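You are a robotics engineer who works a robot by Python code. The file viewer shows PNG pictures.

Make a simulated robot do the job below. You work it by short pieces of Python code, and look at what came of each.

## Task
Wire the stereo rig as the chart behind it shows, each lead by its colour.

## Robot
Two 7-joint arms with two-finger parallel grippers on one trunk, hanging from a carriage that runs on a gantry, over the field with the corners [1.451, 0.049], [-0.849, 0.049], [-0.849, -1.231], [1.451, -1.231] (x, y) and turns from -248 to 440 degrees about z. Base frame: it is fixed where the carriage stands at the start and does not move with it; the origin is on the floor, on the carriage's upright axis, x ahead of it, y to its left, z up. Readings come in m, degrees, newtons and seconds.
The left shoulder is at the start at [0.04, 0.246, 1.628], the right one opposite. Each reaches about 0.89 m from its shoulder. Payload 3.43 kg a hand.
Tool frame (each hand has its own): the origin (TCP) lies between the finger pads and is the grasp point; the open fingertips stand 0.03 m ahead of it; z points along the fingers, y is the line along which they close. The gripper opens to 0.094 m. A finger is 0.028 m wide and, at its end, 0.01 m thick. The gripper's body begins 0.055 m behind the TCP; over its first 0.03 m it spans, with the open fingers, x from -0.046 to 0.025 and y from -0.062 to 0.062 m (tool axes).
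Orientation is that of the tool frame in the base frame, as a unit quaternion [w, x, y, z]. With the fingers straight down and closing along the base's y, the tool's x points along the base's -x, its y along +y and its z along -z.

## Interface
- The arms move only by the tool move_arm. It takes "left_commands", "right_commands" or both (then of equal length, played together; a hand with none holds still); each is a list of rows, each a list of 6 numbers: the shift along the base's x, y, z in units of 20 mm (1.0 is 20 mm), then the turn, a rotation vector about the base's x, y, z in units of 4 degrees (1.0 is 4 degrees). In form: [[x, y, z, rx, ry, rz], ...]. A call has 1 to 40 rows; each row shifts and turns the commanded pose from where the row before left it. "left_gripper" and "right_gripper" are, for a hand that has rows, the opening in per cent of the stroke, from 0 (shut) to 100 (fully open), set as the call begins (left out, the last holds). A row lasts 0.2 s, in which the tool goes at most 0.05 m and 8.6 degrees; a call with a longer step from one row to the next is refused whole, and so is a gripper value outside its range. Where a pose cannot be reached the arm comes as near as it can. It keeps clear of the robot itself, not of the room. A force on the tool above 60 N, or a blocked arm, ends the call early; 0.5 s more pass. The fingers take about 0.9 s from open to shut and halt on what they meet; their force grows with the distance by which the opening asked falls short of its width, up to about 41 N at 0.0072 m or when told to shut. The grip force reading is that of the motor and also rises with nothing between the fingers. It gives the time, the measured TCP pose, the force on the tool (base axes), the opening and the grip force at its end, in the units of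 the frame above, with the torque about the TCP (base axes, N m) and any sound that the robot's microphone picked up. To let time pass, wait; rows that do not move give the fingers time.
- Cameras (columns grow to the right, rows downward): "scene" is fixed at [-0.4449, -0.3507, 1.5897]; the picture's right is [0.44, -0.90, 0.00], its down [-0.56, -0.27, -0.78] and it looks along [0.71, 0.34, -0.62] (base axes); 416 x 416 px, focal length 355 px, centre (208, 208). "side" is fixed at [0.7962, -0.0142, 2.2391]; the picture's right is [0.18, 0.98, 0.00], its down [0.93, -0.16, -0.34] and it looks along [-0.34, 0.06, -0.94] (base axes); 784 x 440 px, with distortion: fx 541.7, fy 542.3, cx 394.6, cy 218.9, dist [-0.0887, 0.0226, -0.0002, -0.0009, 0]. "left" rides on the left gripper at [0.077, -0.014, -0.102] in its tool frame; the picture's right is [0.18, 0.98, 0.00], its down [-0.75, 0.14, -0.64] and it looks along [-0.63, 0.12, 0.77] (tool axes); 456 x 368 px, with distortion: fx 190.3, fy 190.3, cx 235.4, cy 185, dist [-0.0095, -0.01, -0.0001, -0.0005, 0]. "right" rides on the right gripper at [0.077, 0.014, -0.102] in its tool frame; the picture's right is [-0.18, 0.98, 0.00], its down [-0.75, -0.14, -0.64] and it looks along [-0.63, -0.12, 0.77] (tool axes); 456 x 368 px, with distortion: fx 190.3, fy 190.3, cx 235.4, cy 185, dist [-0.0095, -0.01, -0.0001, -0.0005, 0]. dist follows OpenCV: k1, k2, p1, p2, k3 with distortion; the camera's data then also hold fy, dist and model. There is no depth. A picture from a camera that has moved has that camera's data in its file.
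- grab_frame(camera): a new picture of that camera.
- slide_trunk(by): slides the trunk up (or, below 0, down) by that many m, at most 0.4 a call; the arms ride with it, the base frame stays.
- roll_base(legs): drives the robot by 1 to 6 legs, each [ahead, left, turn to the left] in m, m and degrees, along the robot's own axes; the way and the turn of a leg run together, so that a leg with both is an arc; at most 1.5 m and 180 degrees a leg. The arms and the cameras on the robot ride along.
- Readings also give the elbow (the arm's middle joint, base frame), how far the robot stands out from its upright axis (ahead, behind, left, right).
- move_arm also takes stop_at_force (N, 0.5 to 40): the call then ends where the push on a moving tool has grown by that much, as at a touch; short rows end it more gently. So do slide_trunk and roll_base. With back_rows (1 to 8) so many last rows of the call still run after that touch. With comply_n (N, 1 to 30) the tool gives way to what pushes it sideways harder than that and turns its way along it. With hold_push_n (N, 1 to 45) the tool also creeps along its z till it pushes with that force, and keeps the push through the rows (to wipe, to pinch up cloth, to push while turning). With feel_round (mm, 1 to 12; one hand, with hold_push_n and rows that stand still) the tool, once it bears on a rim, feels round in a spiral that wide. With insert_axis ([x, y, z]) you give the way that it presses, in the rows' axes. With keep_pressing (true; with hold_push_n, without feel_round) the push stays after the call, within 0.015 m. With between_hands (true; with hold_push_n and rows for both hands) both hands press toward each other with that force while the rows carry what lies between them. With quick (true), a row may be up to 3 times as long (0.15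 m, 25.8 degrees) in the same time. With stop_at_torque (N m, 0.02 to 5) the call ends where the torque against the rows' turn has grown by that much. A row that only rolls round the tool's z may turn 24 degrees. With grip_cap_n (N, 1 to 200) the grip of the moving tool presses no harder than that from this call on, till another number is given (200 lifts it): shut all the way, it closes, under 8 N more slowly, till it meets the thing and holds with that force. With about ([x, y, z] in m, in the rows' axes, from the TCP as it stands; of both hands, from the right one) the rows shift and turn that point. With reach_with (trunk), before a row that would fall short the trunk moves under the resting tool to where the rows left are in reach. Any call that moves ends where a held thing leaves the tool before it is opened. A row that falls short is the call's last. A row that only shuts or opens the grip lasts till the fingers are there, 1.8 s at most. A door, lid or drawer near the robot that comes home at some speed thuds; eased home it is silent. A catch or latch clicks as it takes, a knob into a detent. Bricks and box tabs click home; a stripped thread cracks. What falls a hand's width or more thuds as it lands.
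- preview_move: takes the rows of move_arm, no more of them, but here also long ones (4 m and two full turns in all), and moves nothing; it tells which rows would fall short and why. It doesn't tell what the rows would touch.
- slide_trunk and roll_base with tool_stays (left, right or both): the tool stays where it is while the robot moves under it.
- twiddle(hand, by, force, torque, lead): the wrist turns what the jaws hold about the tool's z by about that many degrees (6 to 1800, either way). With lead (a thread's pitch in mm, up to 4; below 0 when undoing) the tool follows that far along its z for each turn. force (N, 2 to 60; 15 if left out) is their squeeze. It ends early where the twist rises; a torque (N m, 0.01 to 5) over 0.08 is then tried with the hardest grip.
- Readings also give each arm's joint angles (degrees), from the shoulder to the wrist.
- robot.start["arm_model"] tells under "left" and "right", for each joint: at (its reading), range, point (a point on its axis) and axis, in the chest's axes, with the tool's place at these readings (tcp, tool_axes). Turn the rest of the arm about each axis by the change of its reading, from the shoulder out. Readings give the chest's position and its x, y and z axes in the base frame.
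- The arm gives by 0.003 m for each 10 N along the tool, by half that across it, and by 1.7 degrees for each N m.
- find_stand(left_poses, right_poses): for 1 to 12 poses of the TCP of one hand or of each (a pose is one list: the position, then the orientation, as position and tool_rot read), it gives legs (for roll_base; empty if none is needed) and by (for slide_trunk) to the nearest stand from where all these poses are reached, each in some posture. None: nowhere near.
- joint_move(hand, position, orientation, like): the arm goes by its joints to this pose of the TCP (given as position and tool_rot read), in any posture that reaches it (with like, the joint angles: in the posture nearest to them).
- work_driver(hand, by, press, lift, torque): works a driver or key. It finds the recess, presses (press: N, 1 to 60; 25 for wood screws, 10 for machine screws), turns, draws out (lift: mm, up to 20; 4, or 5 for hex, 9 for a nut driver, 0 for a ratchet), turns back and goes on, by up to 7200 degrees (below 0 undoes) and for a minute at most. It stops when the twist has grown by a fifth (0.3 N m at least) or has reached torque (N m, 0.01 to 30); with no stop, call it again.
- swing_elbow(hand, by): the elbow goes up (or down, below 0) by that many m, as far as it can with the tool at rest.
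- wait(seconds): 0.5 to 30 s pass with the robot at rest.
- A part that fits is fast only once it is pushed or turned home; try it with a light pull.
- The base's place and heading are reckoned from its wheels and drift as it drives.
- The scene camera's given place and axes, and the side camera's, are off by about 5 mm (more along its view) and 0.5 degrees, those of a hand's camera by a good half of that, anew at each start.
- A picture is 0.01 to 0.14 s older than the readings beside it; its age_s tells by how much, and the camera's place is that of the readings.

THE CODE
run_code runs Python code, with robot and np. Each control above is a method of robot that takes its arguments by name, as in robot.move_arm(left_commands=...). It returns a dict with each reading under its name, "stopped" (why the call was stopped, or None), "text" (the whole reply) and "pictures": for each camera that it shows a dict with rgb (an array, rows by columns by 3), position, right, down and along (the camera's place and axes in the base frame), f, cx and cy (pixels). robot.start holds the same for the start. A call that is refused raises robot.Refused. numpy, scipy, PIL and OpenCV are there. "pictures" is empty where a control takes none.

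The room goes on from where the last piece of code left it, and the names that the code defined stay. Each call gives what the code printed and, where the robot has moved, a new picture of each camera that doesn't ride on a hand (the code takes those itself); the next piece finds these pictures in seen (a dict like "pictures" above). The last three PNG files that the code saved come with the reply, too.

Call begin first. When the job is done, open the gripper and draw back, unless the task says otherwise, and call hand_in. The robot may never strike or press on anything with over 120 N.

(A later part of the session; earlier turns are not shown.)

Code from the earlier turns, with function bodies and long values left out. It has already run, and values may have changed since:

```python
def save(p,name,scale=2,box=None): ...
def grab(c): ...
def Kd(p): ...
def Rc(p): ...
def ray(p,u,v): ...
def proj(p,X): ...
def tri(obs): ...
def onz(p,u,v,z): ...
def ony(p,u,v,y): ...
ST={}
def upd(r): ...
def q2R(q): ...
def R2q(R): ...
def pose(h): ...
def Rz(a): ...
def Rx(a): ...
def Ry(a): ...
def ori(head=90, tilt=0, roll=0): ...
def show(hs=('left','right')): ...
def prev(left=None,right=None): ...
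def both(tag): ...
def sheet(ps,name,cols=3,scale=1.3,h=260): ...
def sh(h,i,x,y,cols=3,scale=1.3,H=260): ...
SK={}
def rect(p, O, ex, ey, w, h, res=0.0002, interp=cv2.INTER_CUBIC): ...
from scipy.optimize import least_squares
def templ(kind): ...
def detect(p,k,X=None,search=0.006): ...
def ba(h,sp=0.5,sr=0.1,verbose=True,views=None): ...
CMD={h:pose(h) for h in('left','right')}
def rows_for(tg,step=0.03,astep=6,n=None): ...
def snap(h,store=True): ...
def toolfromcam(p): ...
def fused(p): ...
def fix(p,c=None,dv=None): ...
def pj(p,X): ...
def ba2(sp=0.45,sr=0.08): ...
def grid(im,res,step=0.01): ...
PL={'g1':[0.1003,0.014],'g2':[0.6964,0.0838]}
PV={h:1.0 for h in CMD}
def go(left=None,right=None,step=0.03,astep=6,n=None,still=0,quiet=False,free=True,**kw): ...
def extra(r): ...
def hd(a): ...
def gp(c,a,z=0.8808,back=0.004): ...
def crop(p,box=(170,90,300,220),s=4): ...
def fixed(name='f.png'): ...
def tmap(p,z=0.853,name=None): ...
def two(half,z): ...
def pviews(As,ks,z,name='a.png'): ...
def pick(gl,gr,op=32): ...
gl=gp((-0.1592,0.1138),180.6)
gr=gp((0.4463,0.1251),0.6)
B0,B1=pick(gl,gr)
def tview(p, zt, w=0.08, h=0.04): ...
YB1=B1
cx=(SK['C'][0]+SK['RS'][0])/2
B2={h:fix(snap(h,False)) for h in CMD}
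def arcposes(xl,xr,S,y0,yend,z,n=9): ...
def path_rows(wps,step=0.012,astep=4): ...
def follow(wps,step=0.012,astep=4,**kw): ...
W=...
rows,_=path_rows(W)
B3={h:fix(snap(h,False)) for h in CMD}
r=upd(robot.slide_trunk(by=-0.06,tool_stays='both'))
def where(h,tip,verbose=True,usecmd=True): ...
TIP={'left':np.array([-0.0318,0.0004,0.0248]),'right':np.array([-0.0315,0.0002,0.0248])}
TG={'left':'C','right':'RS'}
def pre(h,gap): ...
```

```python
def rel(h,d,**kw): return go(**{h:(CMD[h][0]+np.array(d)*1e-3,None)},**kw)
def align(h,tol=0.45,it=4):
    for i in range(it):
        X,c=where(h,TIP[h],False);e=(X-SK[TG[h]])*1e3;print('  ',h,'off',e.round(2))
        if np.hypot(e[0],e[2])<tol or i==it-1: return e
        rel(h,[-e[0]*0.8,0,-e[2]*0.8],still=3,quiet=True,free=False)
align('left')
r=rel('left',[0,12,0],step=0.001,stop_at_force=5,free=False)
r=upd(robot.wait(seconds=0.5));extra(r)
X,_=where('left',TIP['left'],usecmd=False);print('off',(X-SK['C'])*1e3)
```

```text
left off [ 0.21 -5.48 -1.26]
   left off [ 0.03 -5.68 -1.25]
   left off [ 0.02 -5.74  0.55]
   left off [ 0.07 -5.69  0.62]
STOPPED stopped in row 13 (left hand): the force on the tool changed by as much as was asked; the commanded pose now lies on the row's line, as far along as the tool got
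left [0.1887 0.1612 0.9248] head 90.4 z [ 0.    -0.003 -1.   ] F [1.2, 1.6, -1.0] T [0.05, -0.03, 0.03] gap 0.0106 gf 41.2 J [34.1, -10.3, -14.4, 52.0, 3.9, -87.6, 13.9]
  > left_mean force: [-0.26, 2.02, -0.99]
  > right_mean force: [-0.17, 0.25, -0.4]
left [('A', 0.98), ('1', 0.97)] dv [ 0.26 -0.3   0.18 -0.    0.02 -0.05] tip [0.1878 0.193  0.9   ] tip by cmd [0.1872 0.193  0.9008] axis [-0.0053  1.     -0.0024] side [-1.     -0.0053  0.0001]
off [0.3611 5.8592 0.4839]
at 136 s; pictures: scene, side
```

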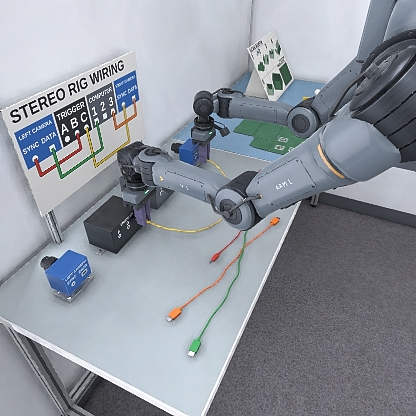

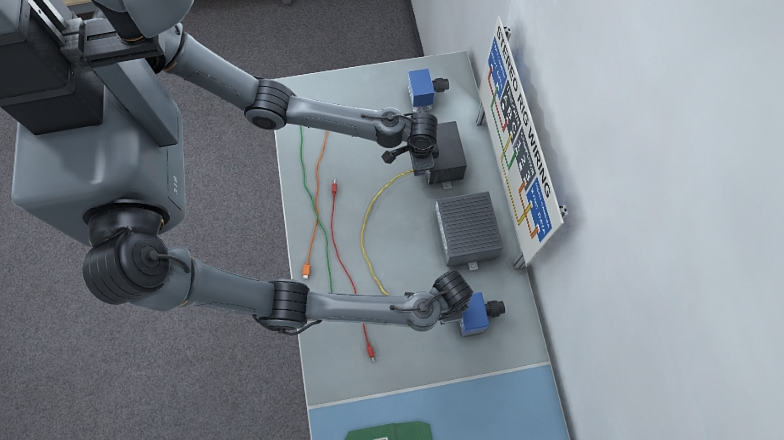

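```python
def depth(h):
    X,c=where(h,TIP[h],False,usecmd=False);return (X-SK[TG[h]])*1e3,c
def pushin(h,n=6,d=2.0,fmax=18):
    for i in range(n):
        r=rel(h,[0,d,0],step=0.001,still=3,quiet=True,free=False)
        e,c=depth(h);F=r.get(h+'_mean force')
        snd=[l for l in r['text'].split('\n') if 'sound' in l or 'click' in l or 'heard' in l]
        print(i,'off',e.round(1),'cmd y %.4f'%CMD[h][0][1],'F',F,'T',r[h+'_wrist_torque'],snd)
        if r['stopped'] or -F[1]>fmax: break
    return c
c=pushin('left',7,1.8,16)
save(np.hstack([tview(YB1['left'],0.0248),tview(c,0.0248)]),'a.png',2)
```

```text
0 off [0.3 6.4 0.4] cmd y 0.1630 F [-0.67, -2.58, 2.19] T [-0.02, 0.02, 0.04] []
1 off [0.2 7.4 0.4] cmd y 0.1648 F [-0.4, -2.92, 1.68] T [-0.01, 0.03, 0.05] []
2 off [0.1 7.7 0.4] cmd y 0.1666 F [-0.4, -4.3, 2.47] T [-0.07, -0.02, -0.02] []
3 off [0.2 8.9 0.4] cmd y 0.1684 F [0.35, -7.81, 6.01] T [-0.01, 0.01, 0.04] []
4 off [0.2 9.6 0.4] cmd y 0.1702 F [-1.02, -9.28, 5.43] T [-0.04, -0.02, 0.04] []
5 off [ 0.3 10.1  0.3] cmd y 0.1720 F [-0.36, -10.69, 5.94] T [-0.1, 0.01, 0.02] []
6 off [ 0.3 12.1  0.4] cmd y 0.1738 F [-0.34, -8.74, 2.47] T [-0.15, 0.02, -0.04] []
at 143 s; pictures: scene, side, a.png
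```

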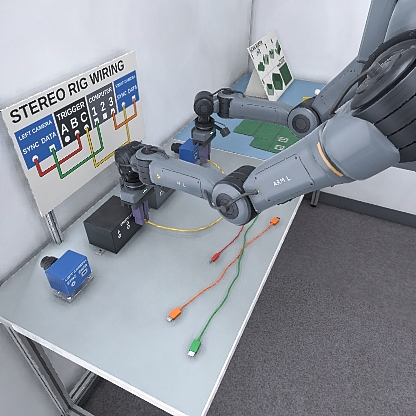

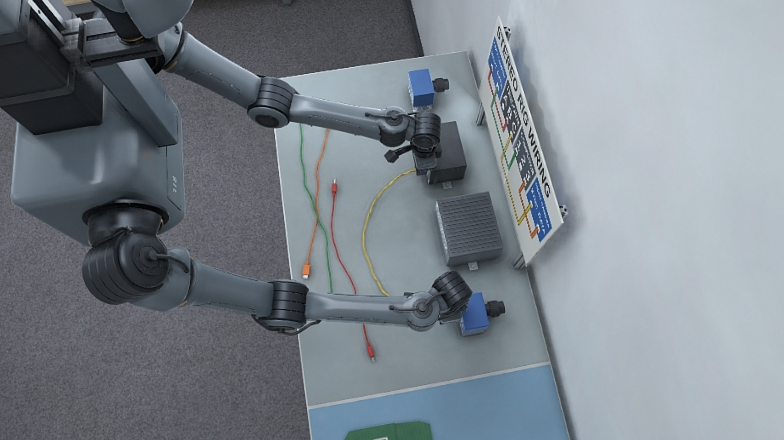

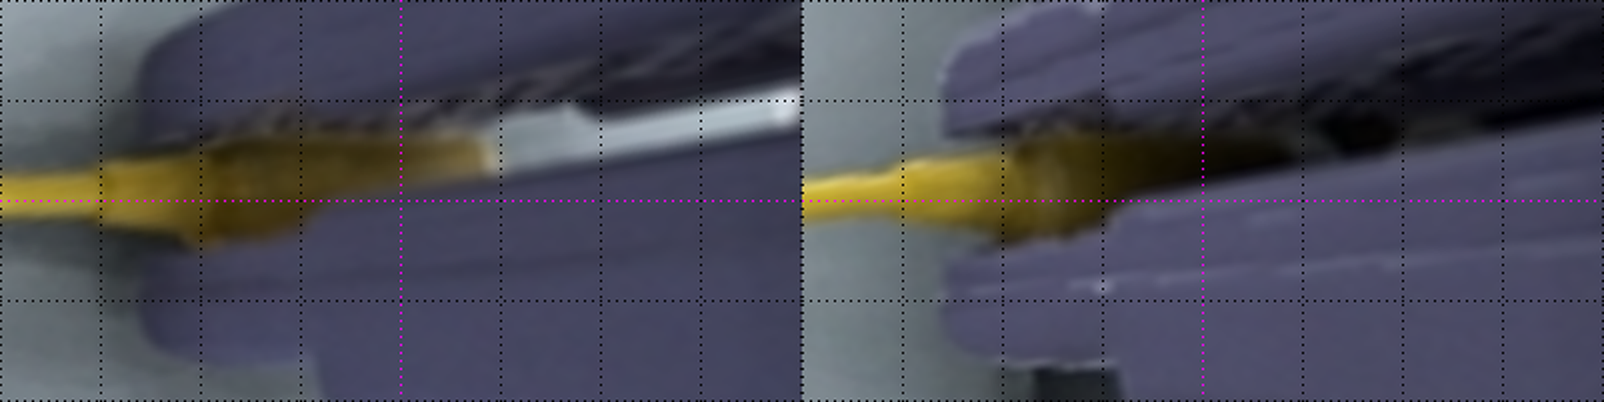

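```python
def pushin(h,n=6,d=2.0,fmax=18,kz=0.12):
    F=ST.get(h+'_mean force',[0,0,0])
    for i in range(n):
        r=rel(h,[np.clip(F[0]*kz,-.5,.5) if abs(F[0])>1.5 else 0,d,np.clip(F[2]*kz,-.6,.6) if abs(F[2])>1.5 else 0],step=0.001,still=3,quiet=True,free=False)
        e,c=depth(h);F=r.get(h+'_mean force')
        snd=[l for l in r['text'].split('\n') if l.split(':')[0] not in robot.start and 'mean force' not in l and 'joints allow' not in l]
        print(i,'off',e.round(1),'cmd',CMD[h][0],'F',F,'T',r[h+'_wrist_torque'],snd)
        if r['stopped'] or -F[1]>fmax: break
    return c
_go=go
def go(left=None,right=None,**kw):
    # in contact the arm lags its aim by design: keep the commanded pose
    if kw.get('free',True) or 'stop_at_force' in kw or 'hold_push_n' in kw: return _go(left=left,right=right,**kw)
    r=_go(left=left,right=right,**kw)
    if not r['stopped']:
        for h,v in(('left',left),('right',right)):
            if v is not None and v[0] is not None: CMD[h]=(np.array(v[0],float),KEEP[h] if v[1] is None else v[1])
    return r
_rf=rows_for
KEEP={}
def rows_for(tg,*a,**k):
    for h in tg: KEEP[h]=CMD[h][1]
    return _rf(tg,*a,**k)
c=pushin('left',6,1.5,18)
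save(np.hstack([tview(YB1['left'],0.0248),tview(c,0.0248)]),'a.png',2)
```

```text
0 off [ 0.3 13.1  0.4] cmd [0.1876 0.1753 0.9259] F [-0.8, -8.73, 2.92] T [-0.13, 0.01, 0.03] ['heard: snap']
1 off [ 0.2 14.3  0.3] cmd [0.1876 0.1768 0.9263] F [-1.12, -11.25, 4.81] T [-0.09, 0.02, 0.02] []
2 off [ 0.2 14.3  0.3] cmd [0.1876 0.1783 0.9268] F [-2.12, -13.37, 3.98] T [-0.19, 0.04, 0.04] []
resync left [ 0.2215 -9.     -1.8204] 1.16
3 off [ 0.2 14.3  0.2] cmd [0.1874 0.1798 0.9273] F [-2.65, -19.04, 6.1] T [-0.19, 0.04, 0.06] []
at 148 s; pictures: scene, side, a.png
```

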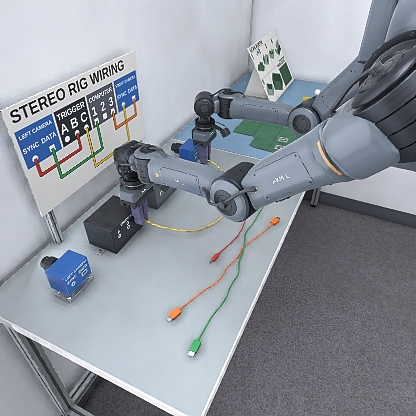

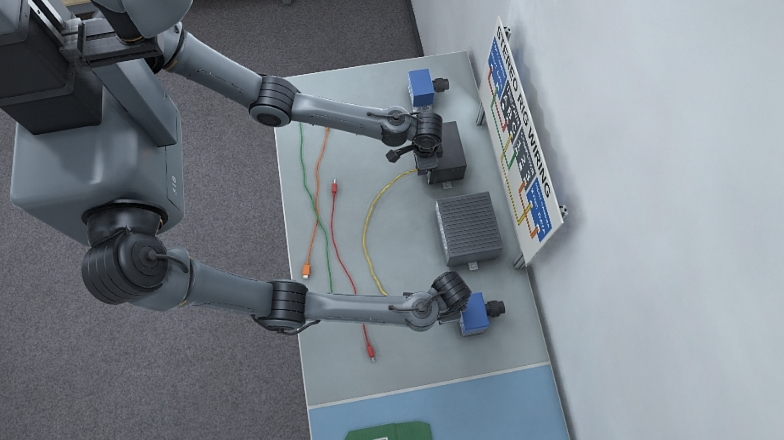

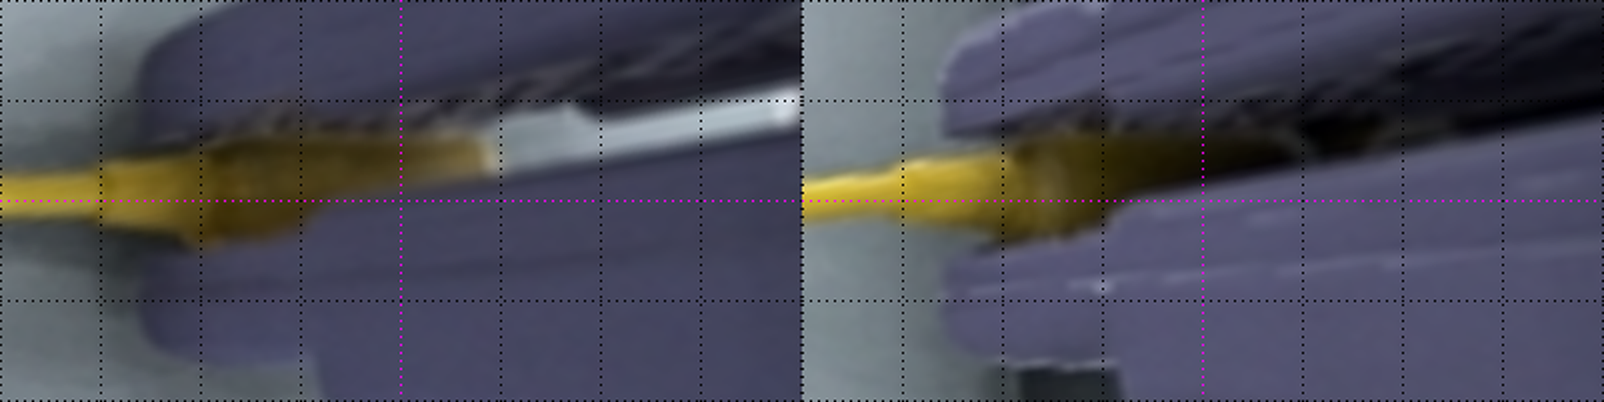

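```python
def relax(h,n=8):
    for i in range(n):
        F=np.array(ST[h+'_mean force'])
        if np.linalg.norm(F)<2.0: break
        d=np.clip(F*[0.15,0.33,0.12],-4,4)
        r=rel(h,d,step=0.002,still=3,quiet=True,free=False)
        print('  relax',CMD[h][0],r[h+'_mean force'],[l for l in r['text'].split('\n') if 'heard' in l])
def release(h,op=26,up=0.07):
    relax(h)
    r=go(**{h:(None,None),h+'_gripper':op},still=5,free=False)
    e,c=depth(h);print('after opening',e)
    go(**{h:(CMD[h][0]+[0,-0.004,0.02],None)},step=0.004,stop_at_force=5,quiet=True)
    go(**{h:(CMD[h][0]+[0,-0.02,up-0.02],None)},step=0.012,still=2)
    return c
c=release('left')
p=fix(snap('left',False))
save(np.hstack([crop(c,(150,70,310,230)),crop(p,(150,70,310,230))]),'a.png',1.4)
```

```text
relax [0.187  0.1758 0.9281] [-0.58, -8.66, -0.69] []
  relax [0.1869 0.1729 0.928 ] [-0.67, -2.17, -4.64] []
  relax [0.1868 0.1722 0.9274] [-1.72, -2.28, -6.22] []
  relax [0.1865 0.1715 0.9267] [-1.02, -1.06, -5.68] []
  relax [0.1864 0.1711 0.926 ] [0.24, -1.68, -3.31] []
  relax [0.1864 0.1706 0.9256] [0.44, -2.69, -0.16] []
  relax [0.1865 0.1697 0.9256] [-0.05, -0.11, -0.38] []
  > left_mean force: [-0.01, 0.21, -0.18]
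  > right_mean force: [0.0, -0.04, -0.23]
left [0.1879 0.1689 0.9262] head 90.0 z [ 0.001  0.001 -1.   ] F [-0.3, 0.6, 0.5] T [0.0, 0.01, -0.02] gap 0.0245 gf 0.2 J [35.9, -10.6, -13.7, 49.2, 3.6, -86.3, 13.5]
after opening [ 0.2162 13.865   1.1571]
  > left_mean force: [-0.46, 0.0, 0.47]
  > right_mean force: [-0.37, 0.09, -0.25]
left [0.1842 0.1432 0.9949] head 90.0 z [ 0.001  0.001 -1.   ] F [-0.8, 0.4, 0.3] T [-0.02, -0.01, -0.01] gap 0.0245 gf 0.1 J [30.1, -8.7, -16.1, 69.7, 4.3, -101.0, 13.8]
at 160 s; pictures: scene, side, a.png
```

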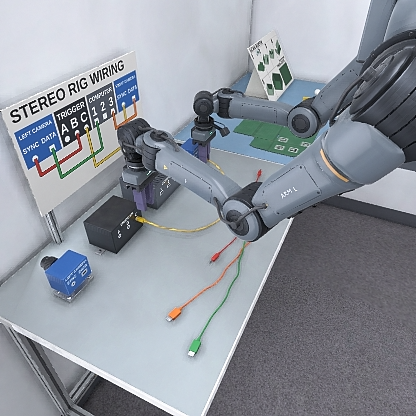

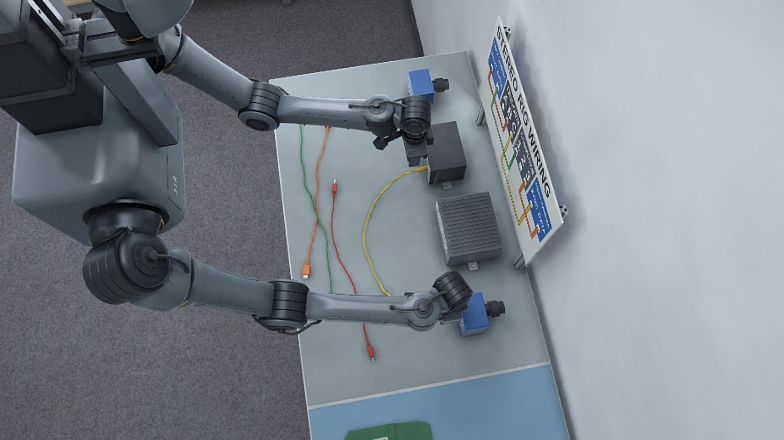

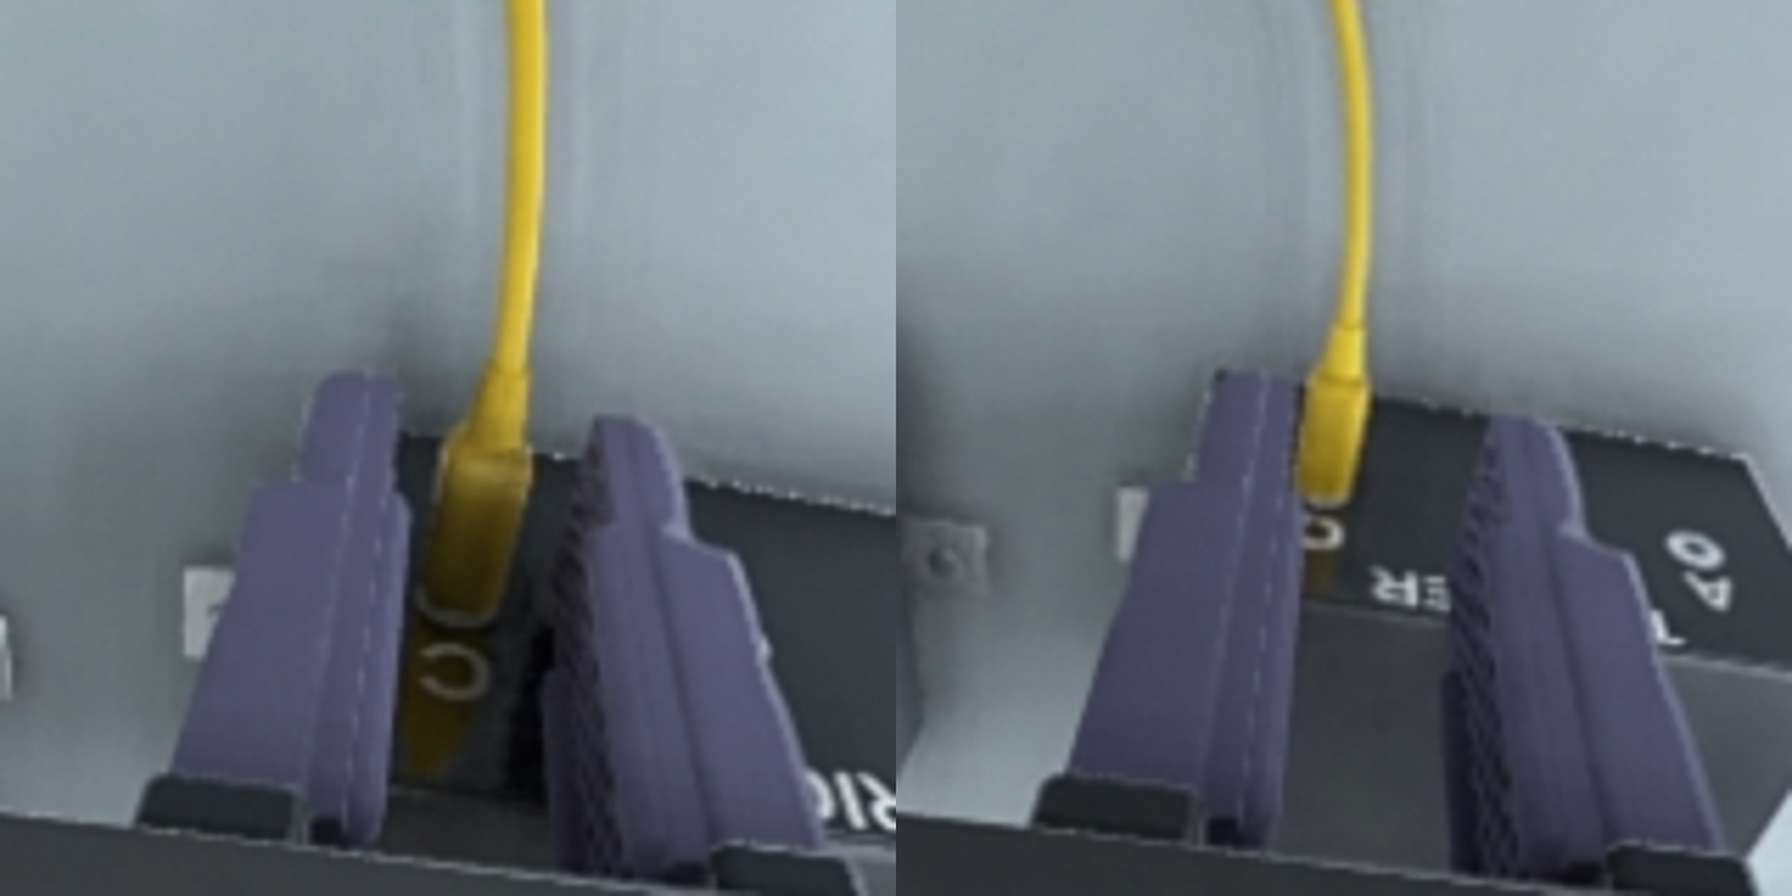

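```python
align('right')
r=rel('right',[0,11,0],step=0.001,stop_at_force=5,free=False)
r=upd(robot.wait(seconds=0.5));extra(r)
print(depth('right')[0])
```

```text
right off [-1.33 -5.16  0.67]
   right off [-0.76 -4.3  -0.58]
   right off [-0.23 -5.25  0.27]
right [0.5764 0.1593 0.9243] head 90.2 z [-0.003 -0.    -1.   ] F [-1.1, -4.1, 2.0] T [-0.03, 0.02, 0.02] gap 0.0106 gf 41.1 J [32.2, 6.5, 9.4, 56.4, -35.1, -88.9, 23.7]
  > left_mean force: [0.18, 0.07, -0.54]
  > right_mean force: [-0.45, -3.74, 2.15]
[0.0362 4.4674 0.0278]
at 165 s; pictures: scene, side
```

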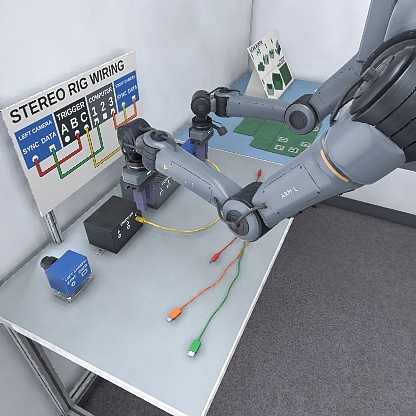

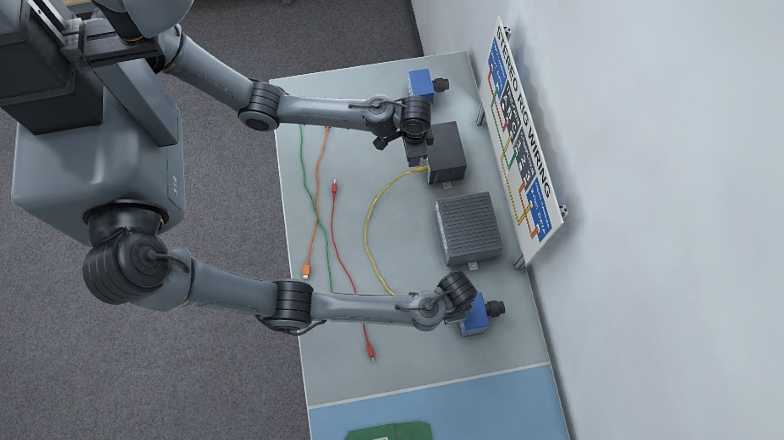

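```python
c=pushin('right',13,1.6,15)
save(np.hstack([tview(YB1['right'],0.0248),tview(c,0.0248)]),'a.png',2)
```

```text
0 off [ 0.1  4.4 -0.1] cmd [0.5769 0.1627 0.9251] F [-0.28, -4.33, 0.75] T [-0.11, 0.02, 0.0] []
1 off [ 0.1  6.9 -0. ] cmd [0.5769 0.1643 0.9251] F [-0.98, -3.18, 0.66] T [-0.02, 0.05, 0.01] []
2 off [-0.1  8.   0.1] cmd [0.5769 0.1659 0.9251] F [-0.73, -5.79, 3.06] T [-0.06, -0.01, 0.04] []
3 off [-0.2  9.1 -0.2] cmd [0.5769 0.1675 0.9255] F [-1.74, -9.3, 5.22] T [-0.06, 0.03, 0.05] []
4 off [-0.   9.   0.1] cmd [0.5767 0.1691 0.9261] F [-1.13, -7.42, 0.52] T [-0.13, 0.06, -0.02] []
5 off [-0.2 10.3 -0. ] cmd [0.5767 0.1707 0.9261] F [-1.02, -11.67, 3.56] T [-0.23, 0.05, 0.0] []
6 off [-0.3 11.8 -0.2] cmd [0.5767 0.1723 0.9265] F [-1.31, -8.34, 0.38] T [-0.23, 0.01, 0.05] []
7 off [-0.4 14.  -0.3] cmd [0.5767 0.1739 0.9265] F [0.22, -9.17, 0.83] T [-0.18, 0.01, 0.01] ['heard: snap']
8 off [-0.4 14.4 -0.4] cmd [0.5767 0.1755 0.9265] F [-0.22, -11.54, 2.37] T [-0.17, 0.0, 0.02] []
9 off [-0.3 14.2 -0.2] cmd [0.5767 0.1771 0.9268] F [-2.09, -14.57, 4.5] T [-0.17, 0.06, 0.03] []
resync right [-0.8371 -8.6629 -2.5467] 0.93
10 off [ 0.  14.   0.1] cmd [0.5764 0.1787 0.9273] F [-0.99, -18.19, 5.88] T [-0.21, 0.07, 0.02] []
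at 177 s; pictures: scene, side, a.png
```

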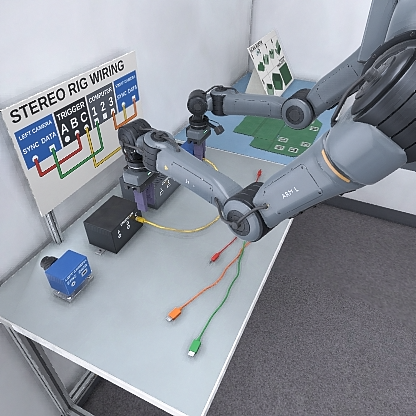

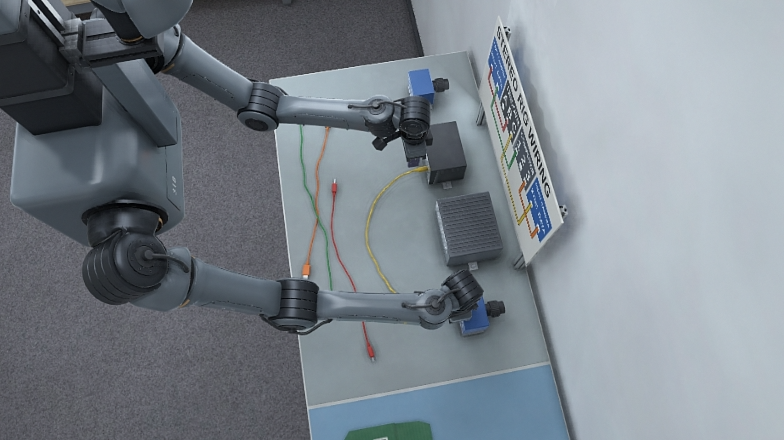

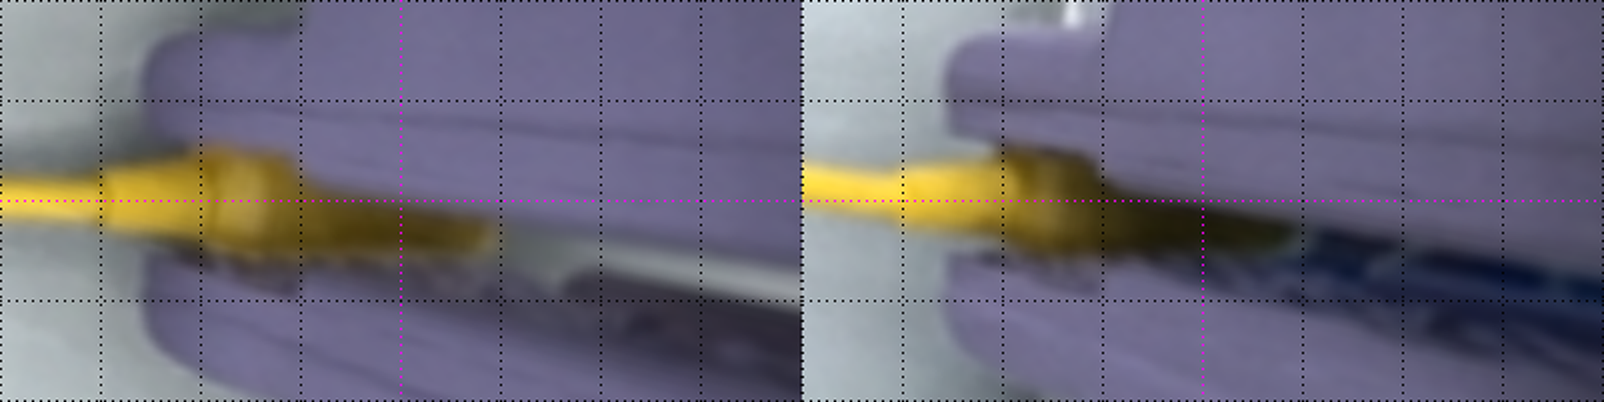

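```python
rel('right',[0,-7.5,-1.8],step=0.002,still=3,free=False)
c=release('right')
p=fix(snap('right',False))
save(np.hstack([crop(c,(150,70,310,230)),crop(p,(150,70,310,230))]),'b.png',1.2)
for h in CMD: PV[h]=max(PV[h],0.3)
r=upd(robot.slide_trunk(by=0.06,tool_stays='both'))
go(left=([0.05,0.0,0.99],ori(140)),right=([0.55,0.0,0.99],ori(45)),left_gripper=40,right_gripper=40,quiet=True)
go(left=([-0.11,-0.145,0.96],ori(182.5)),right=([0.55,-0.12,0.96],ori(2.5)),still=2)
A1={h:fix(snap(h,False)) for h in CMD}
go(left=([-0.077,-0.146,0.91],None),right=([0.517,-0.12,0.91],None),step=0.01,still=2)
A2={h:fix(snap(h,False)) for h in CMD}
PL.update(g1=[-0.081,-0.146],g2=[0.521,-0.120])
pviews((A1,A2),('g1','g2'),0.859)
```

```text
> left_mean force: [0.14, -0.01, 0.25]
  > right_mean force: [0.92, -2.43, -1.7]
right [0.5755 0.1697 0.9245] head 90.0 z [-0.001 -0.004 -1.   ] F [0.0, -2.2, -2.1] T [-0.14, -0.03, 0.01] gap 0.0106 gf 41.4 J [34.4, 7.0, 8.0, 52.9, -33.6, -87.6, 23.1]
  relax [0.5766 0.1704 0.9253] [-1.37, -3.61, 1.2] []
  relax [0.5764 0.1692 0.9255] [0.5, 0.95, -3.71] []
  relax [0.5764 0.1695 0.925 ] [0.28, -2.33, 0.5] []
  relax [0.5765 0.1687 0.9251] [0.32, -0.19, -0.09] []
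  > left_mean force: [-0.19, 0.08, -0.12]
  > right_mean force: [-0.09, 0.02, 0.06]
right [0.5756 0.1696 0.9243] head 90.0 z [-0.001  0.001 -1.   ] F [-1.0, 0.2, -0.4] T [-0.01, 0.0, -0.01] gap 0.0248 gf 0.0 J [34.0, 7.0, 8.1, 53.3, -33.8, -87.5, 23.2]
after opening [-0.2697 14.007   0.089 ]
  > left_mean force: [-0.17, 0.12, 0.31]
  > right_mean force: [0.55, 0.04, 0.22]
right [0.5767 0.1439 0.9952] head 90.0 z [-0.003  0.    -1.   ] F [-0.6, 0.1, 0.0] T [0.01, -0.04, 0.01] gap 0.0248 gf 0.0 J [30.0, 0.3, 18.9, 72.5, -38.9, -104.3, 21.5]
  > left_mean force: [-0.55, -0.25, -0.37]
  > right_mean force: [-0.03, -0.08, 0.1]
left [-0.1096 -0.1429  0.9602] head -177.8 z [-0.     0.004 -1.   ] F [-0.5, -0.1, -1.0] T [-0.01, 0.0, -0.01] gap 0.0376 gf 0.1 J [-18.2, -0.3, 12.9, 112.6, 38.9, -96.0, 41.0]
right [ 0.5491 -0.1207  0.9601] head 2.4 z [ 0.002  0.    -1.   ] F [0.2, -0.8, 0.5] T [-0.01, 0.0, 0.02] gap 0.0376 gf 0.0 J [-19.5, -4.6, 10.7, 114.6, -8.4, -94.6, 84.3]
  > left_mean force: [0.12, -0.01, -0.13]
  > right_mean force: [-0.16, 0.07, -0.59]
left [-0.0776 -0.1468  0.9116] head -177.8 z [-0.     0.004 -1.   ] F [-0.6, -0.3, -0.3] T [0.0, -0.01, 0.01] gap 0.0376 gf 0.1 J [-17.8, -6.4, 12.1, 106.2, 38.7, -86.5, 40.0]
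right [ 0.5175 -0.1201  0.9103] head 2.4 z [ 0.002  0.    -1.   ] F [0.8, 0.0, 1.0] T [-0.03, -0.02, -0.02] gap 0.0376 gf 0.0 J [-19.8, -0.6, 2.8, 106.8, -5.8, -87.0, 90.5]
at 195 s; pictures: scene, side, b.png, a.png
```

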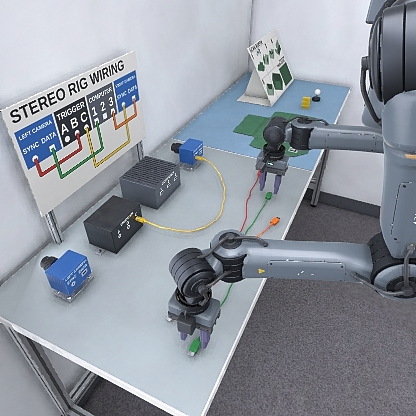

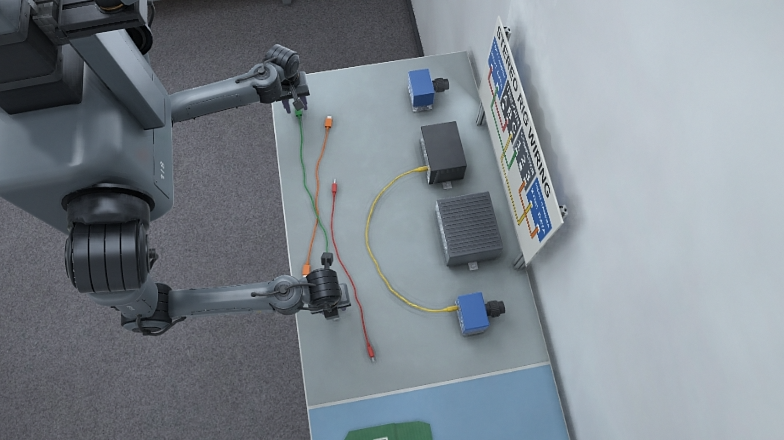

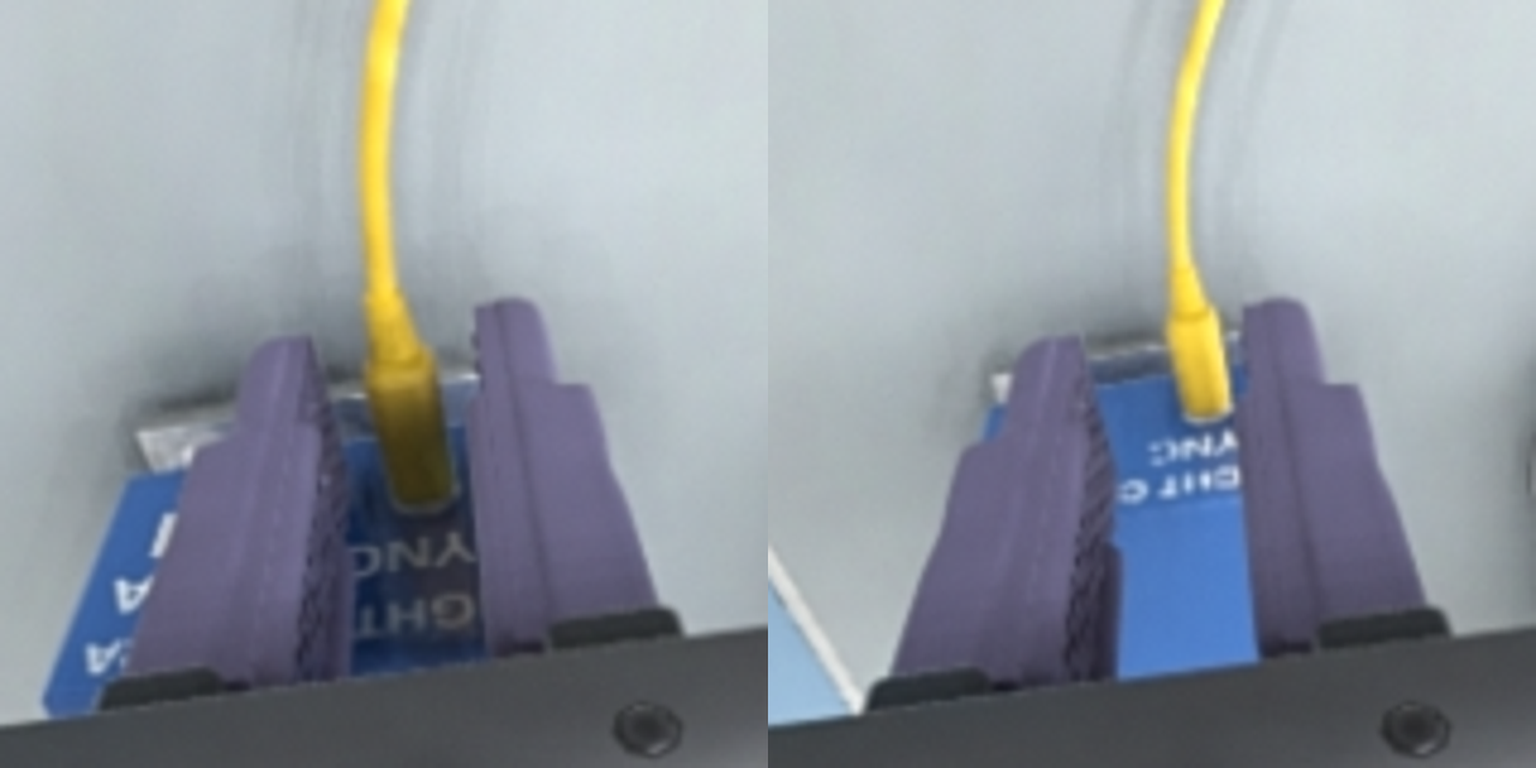

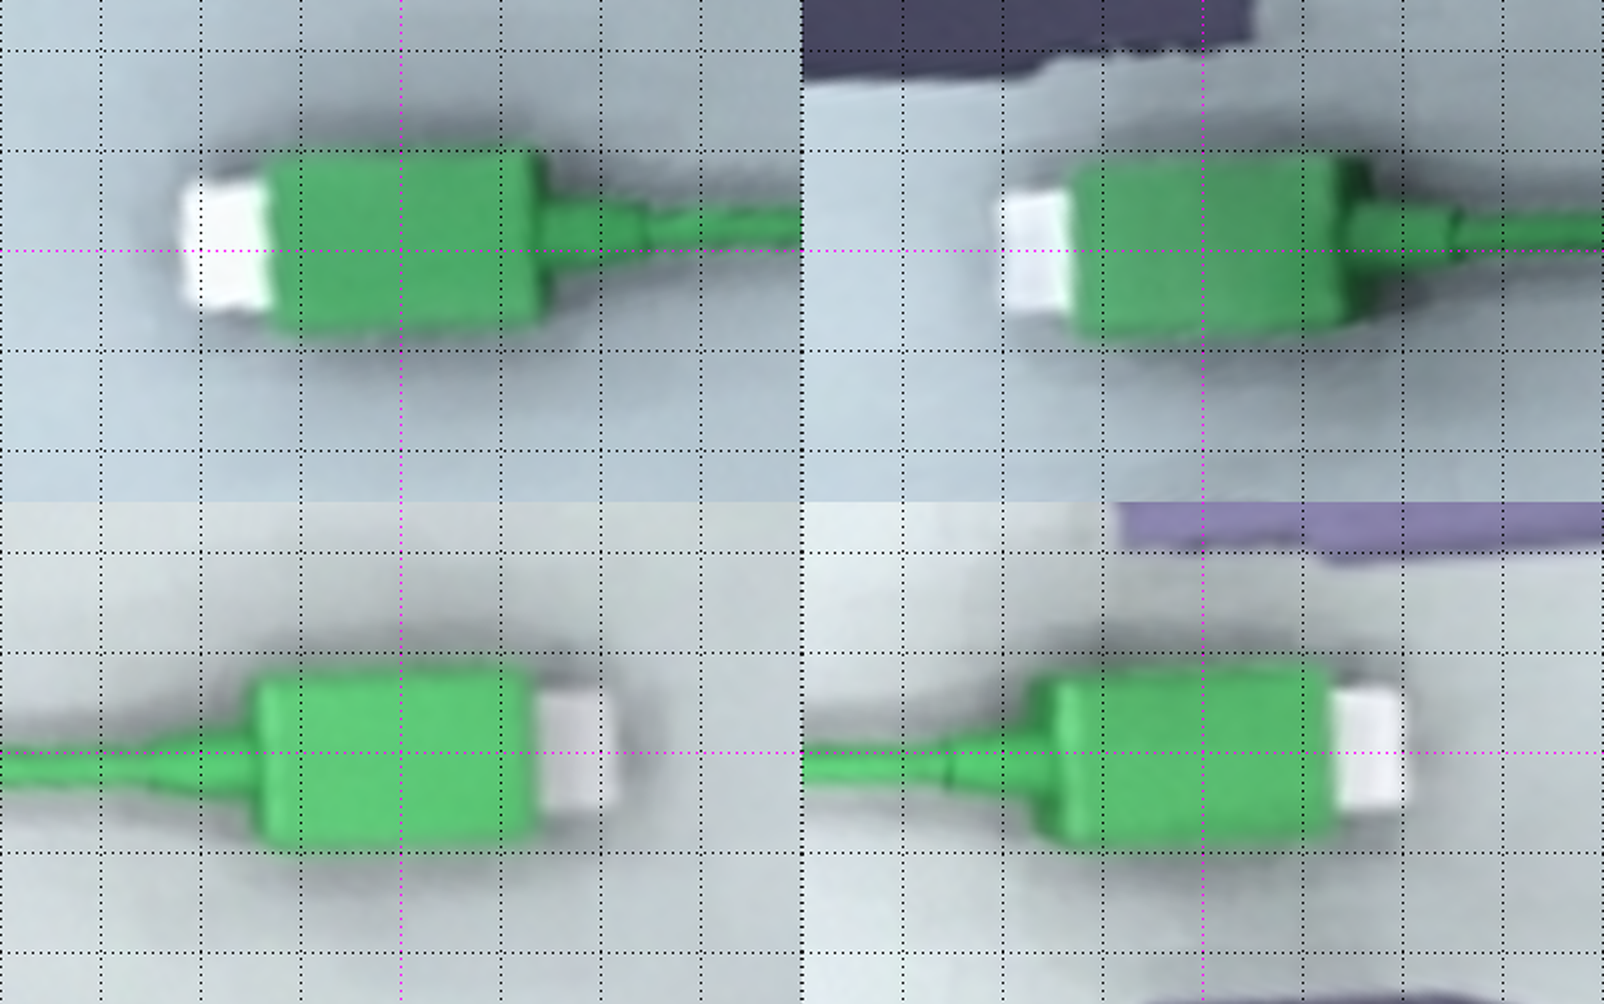

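```python
gl=gp((-0.0805,-0.1452),182.1);gr=gp((0.5205,-0.1205),2.0)
B0,B1=pick(gl,gr,36)
GB1=B1
print([B1[h]['T'][0] for h in B1])
go(left=(gl[0]+[0.006,0,0.04],None),right=(gr[0]+[-0.006,0,0.04],None),step=0.008,quiet=True)
go(left=(gl[0]+[0.009,0,0.11],None),right=(gr[0]+[-0.009,0,0.11],None),step=0.012,still=2)
B2={h:fix(snap(h,False)) for h in CMD}
save(np.vstack([np.hstack([tview(B[h],0.0243) for B in(B1,B2)]) for h in CMD]),'a.png',2)
fixed();
```

```text
> left_mean force: [0.09, -0.43, 0.11]
  > right_mean force: [0.25, -0.2, -0.31]
left [-0.0785 -0.1452  0.8827] head -177.8 z [ 0.004 -0.006 -1.   ] F [-0.7, 0.0, 0.5] T [0.03, -0.02, 0.03] gap 0.034 gf 0.0 J [-15.4, -10.1, 16.3, 100.5, 36.1, -81.6, 37.8]
right [ 0.5164 -0.1217  0.8823] head 2.1 z [-0.002 -0.    -1.   ] F [0.5, 0.0, -0.5] T [0.03, 0.03, 0.01] gap 0.0339 gf 0.1 J [-19.2, 0.0, 2.1, 101.5, -4.8, -82.4, 90.9]
  > left_mean force: [0.09, -0.12, -0.12]
  > right_mean force: [-0.14, -0.21, 0.12]
left [-0.0784 -0.1455  0.8827] head -177.8 z [-0.     0.004 -1.   ] F [-0.3, -0.1, -0.5] T [0.02, 0.03, -0.04] gap 0.0167 gf 40.6 J [-15.5, -10.6, 16.6, 100.8, 35.9, -80.9, 37.6]
right [ 0.5159 -0.1218  0.8812] head 2.1 z [-0.002 -0.    -1.   ] F [-1.1, -0.5, -0.1] T [0.01, -0.02, 0.05] gap 0.0168 gf 40.9 J [-19.1, 0.0, 2.1, 101.3, -4.8, -82.2, 90.9]
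[array([-0.0776, -0.1455,  0.8817]), array([ 0.5162, -0.1211,  0.8809])]
  > left_mean force: [-0.19, -0.15, 0.1]
  > right_mean force: [-0.07, -0.1, -0.24]
left [-0.0706 -0.1453  0.9928] head -177.9 z [-0.     0.004 -1.   ] F [0.5, -0.4, -0.2] T [0.04, -0.01, -0.05] gap 0.0167 gf 41.6 J [-21.4, 8.6, 0.3, 119.9, 45.4, -101.4, 50.1]
right [ 0.5063 -0.1205  0.9904] head 2.1 z [-0.002 -0.    -1.   ] F [0.2, -0.1, 0.2] T [-0.01, 0.01, 0.02] gap 0.0168 gf 41.3 J [-20.5, -1.7, 1.9, 120.0, -6.0, -99.6, 91.7]
at 204 s; pictures: scene, side, a.png, f.png
```

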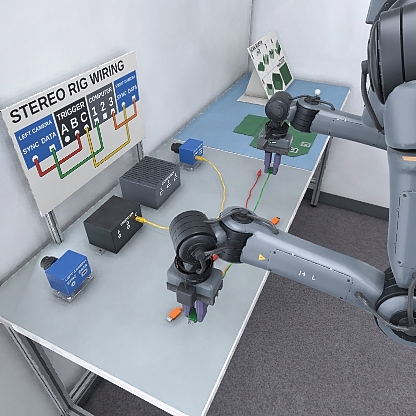

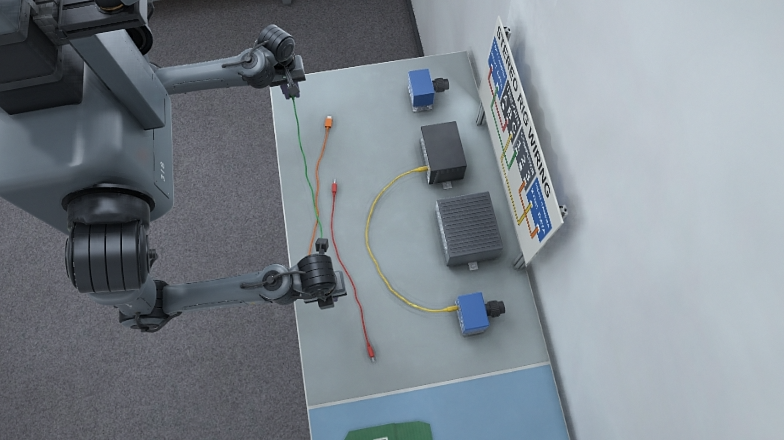

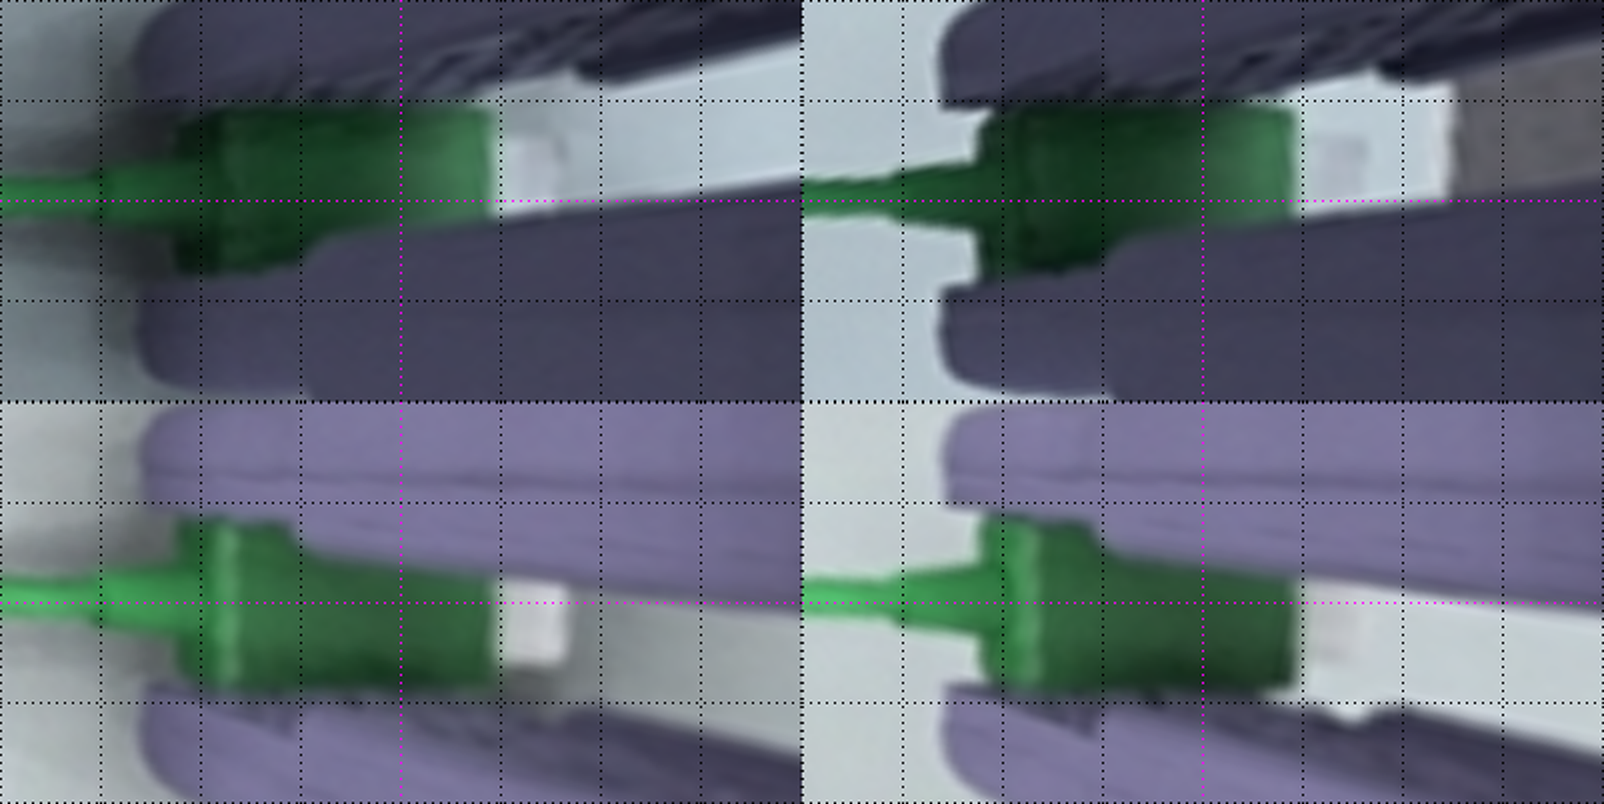

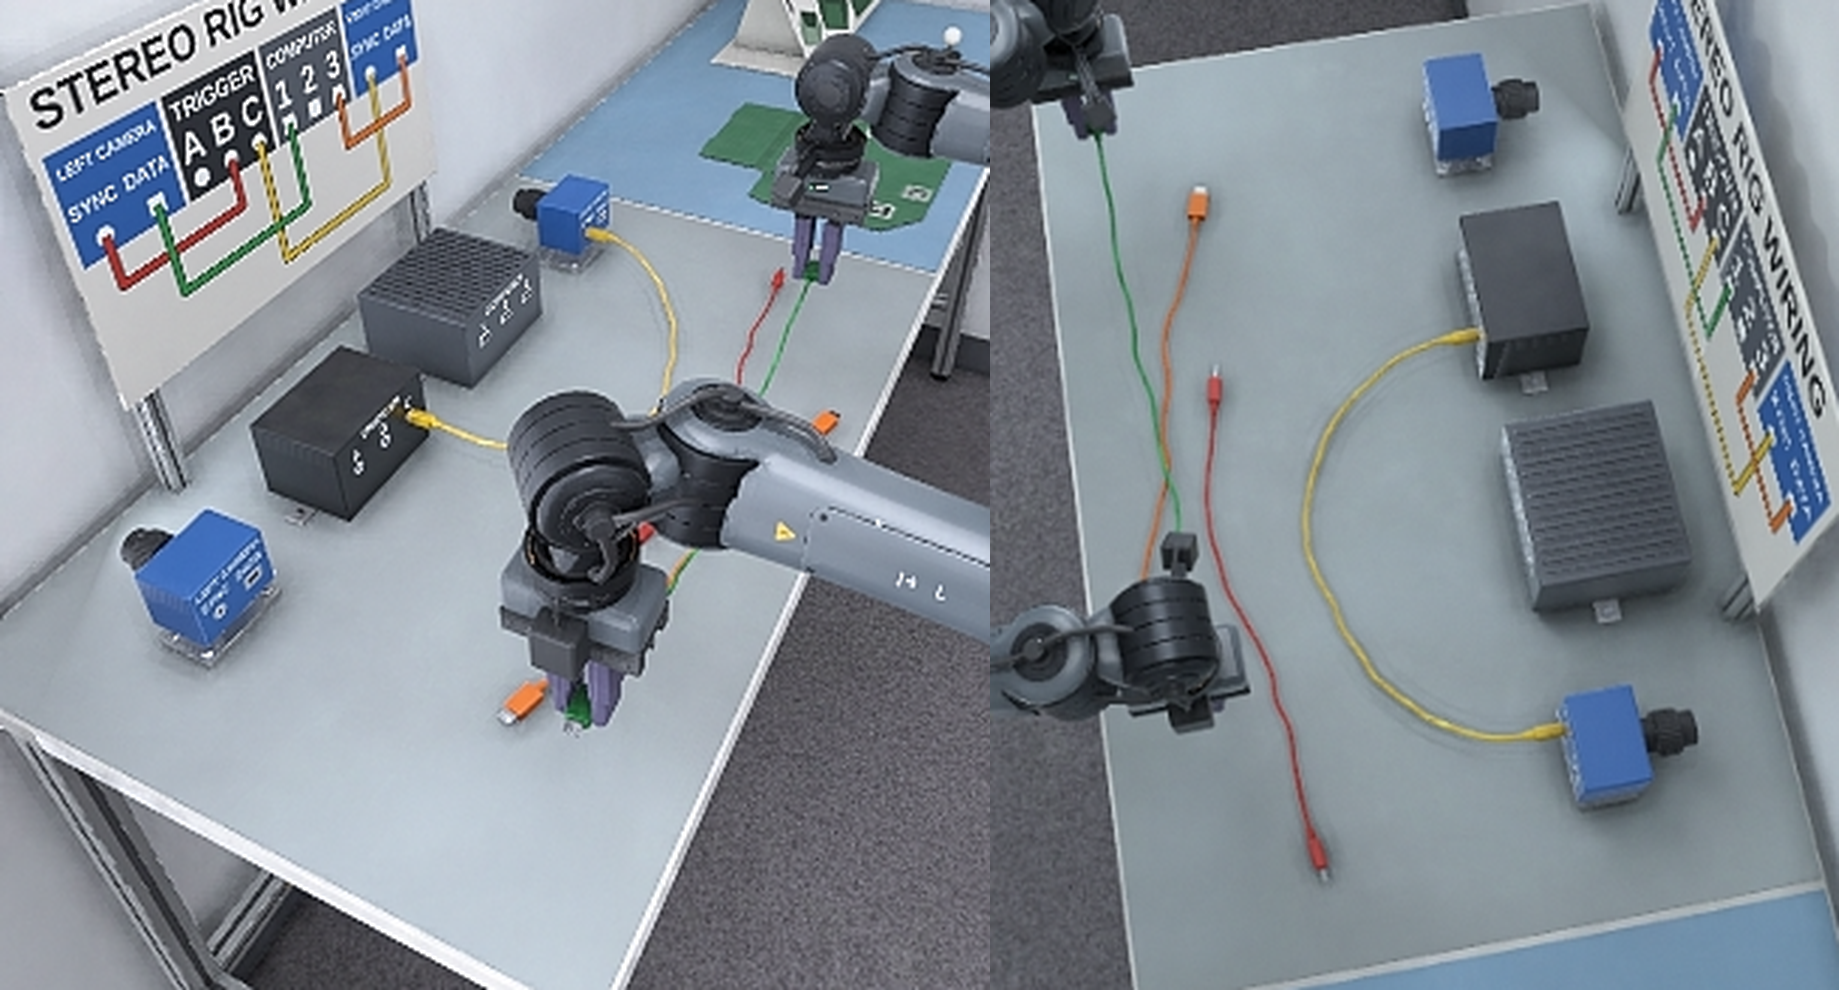

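```python
TIP={'left':np.array([-0.0265,0.0004,0.0270]),'right':np.array([-0.0266,0.0,0.0265])}
TG={'left':'LD','right':'1'}
xl,xr=SK['LD'][0],SK['1'][0];cx=(xl+xr)/2
go(left=([cx-0.288,-0.02,0.995],ori(180)),right=([cx+0.288,-0.02,0.995],ori(0)),step=0.015,quiet=True)
W=arcposes(xl,xr,0.54,-0.02,0.135,0.995)
rows,_=path_rows(W);print(len(rows['left_commands']),robot.preview_move(**rows)['text'])
follow(W)
r=upd(robot.slide_trunk(by=-0.06,tool_stays='both'))
fixed();
```

```text
27 every row is in reach
left [-0.0425  0.1346  0.9957] head 89.9 z [-0.001 -0.001 -1.   ] F [0.6, -0.2, 0.1] T [-0.03, 0.0, -0.02] gap 0.0169 gf 40.9 J [24.6, 2.6, 5.6, 70.2, 0.5, -95.0, -6.9]
right [0.3288 0.1345 0.9946] head 89.8 z [ 0.003  0.003 -1.   ] F [0.7, 0.6, 0.2] T [0.01, 0.0, 0.0] gap 0.0168 gf 40.8 J [32.0, -7.8, -11.6, 57.9, -35.8, -90.8, 50.1]
at 213 s; pictures: scene, side, f.png
```

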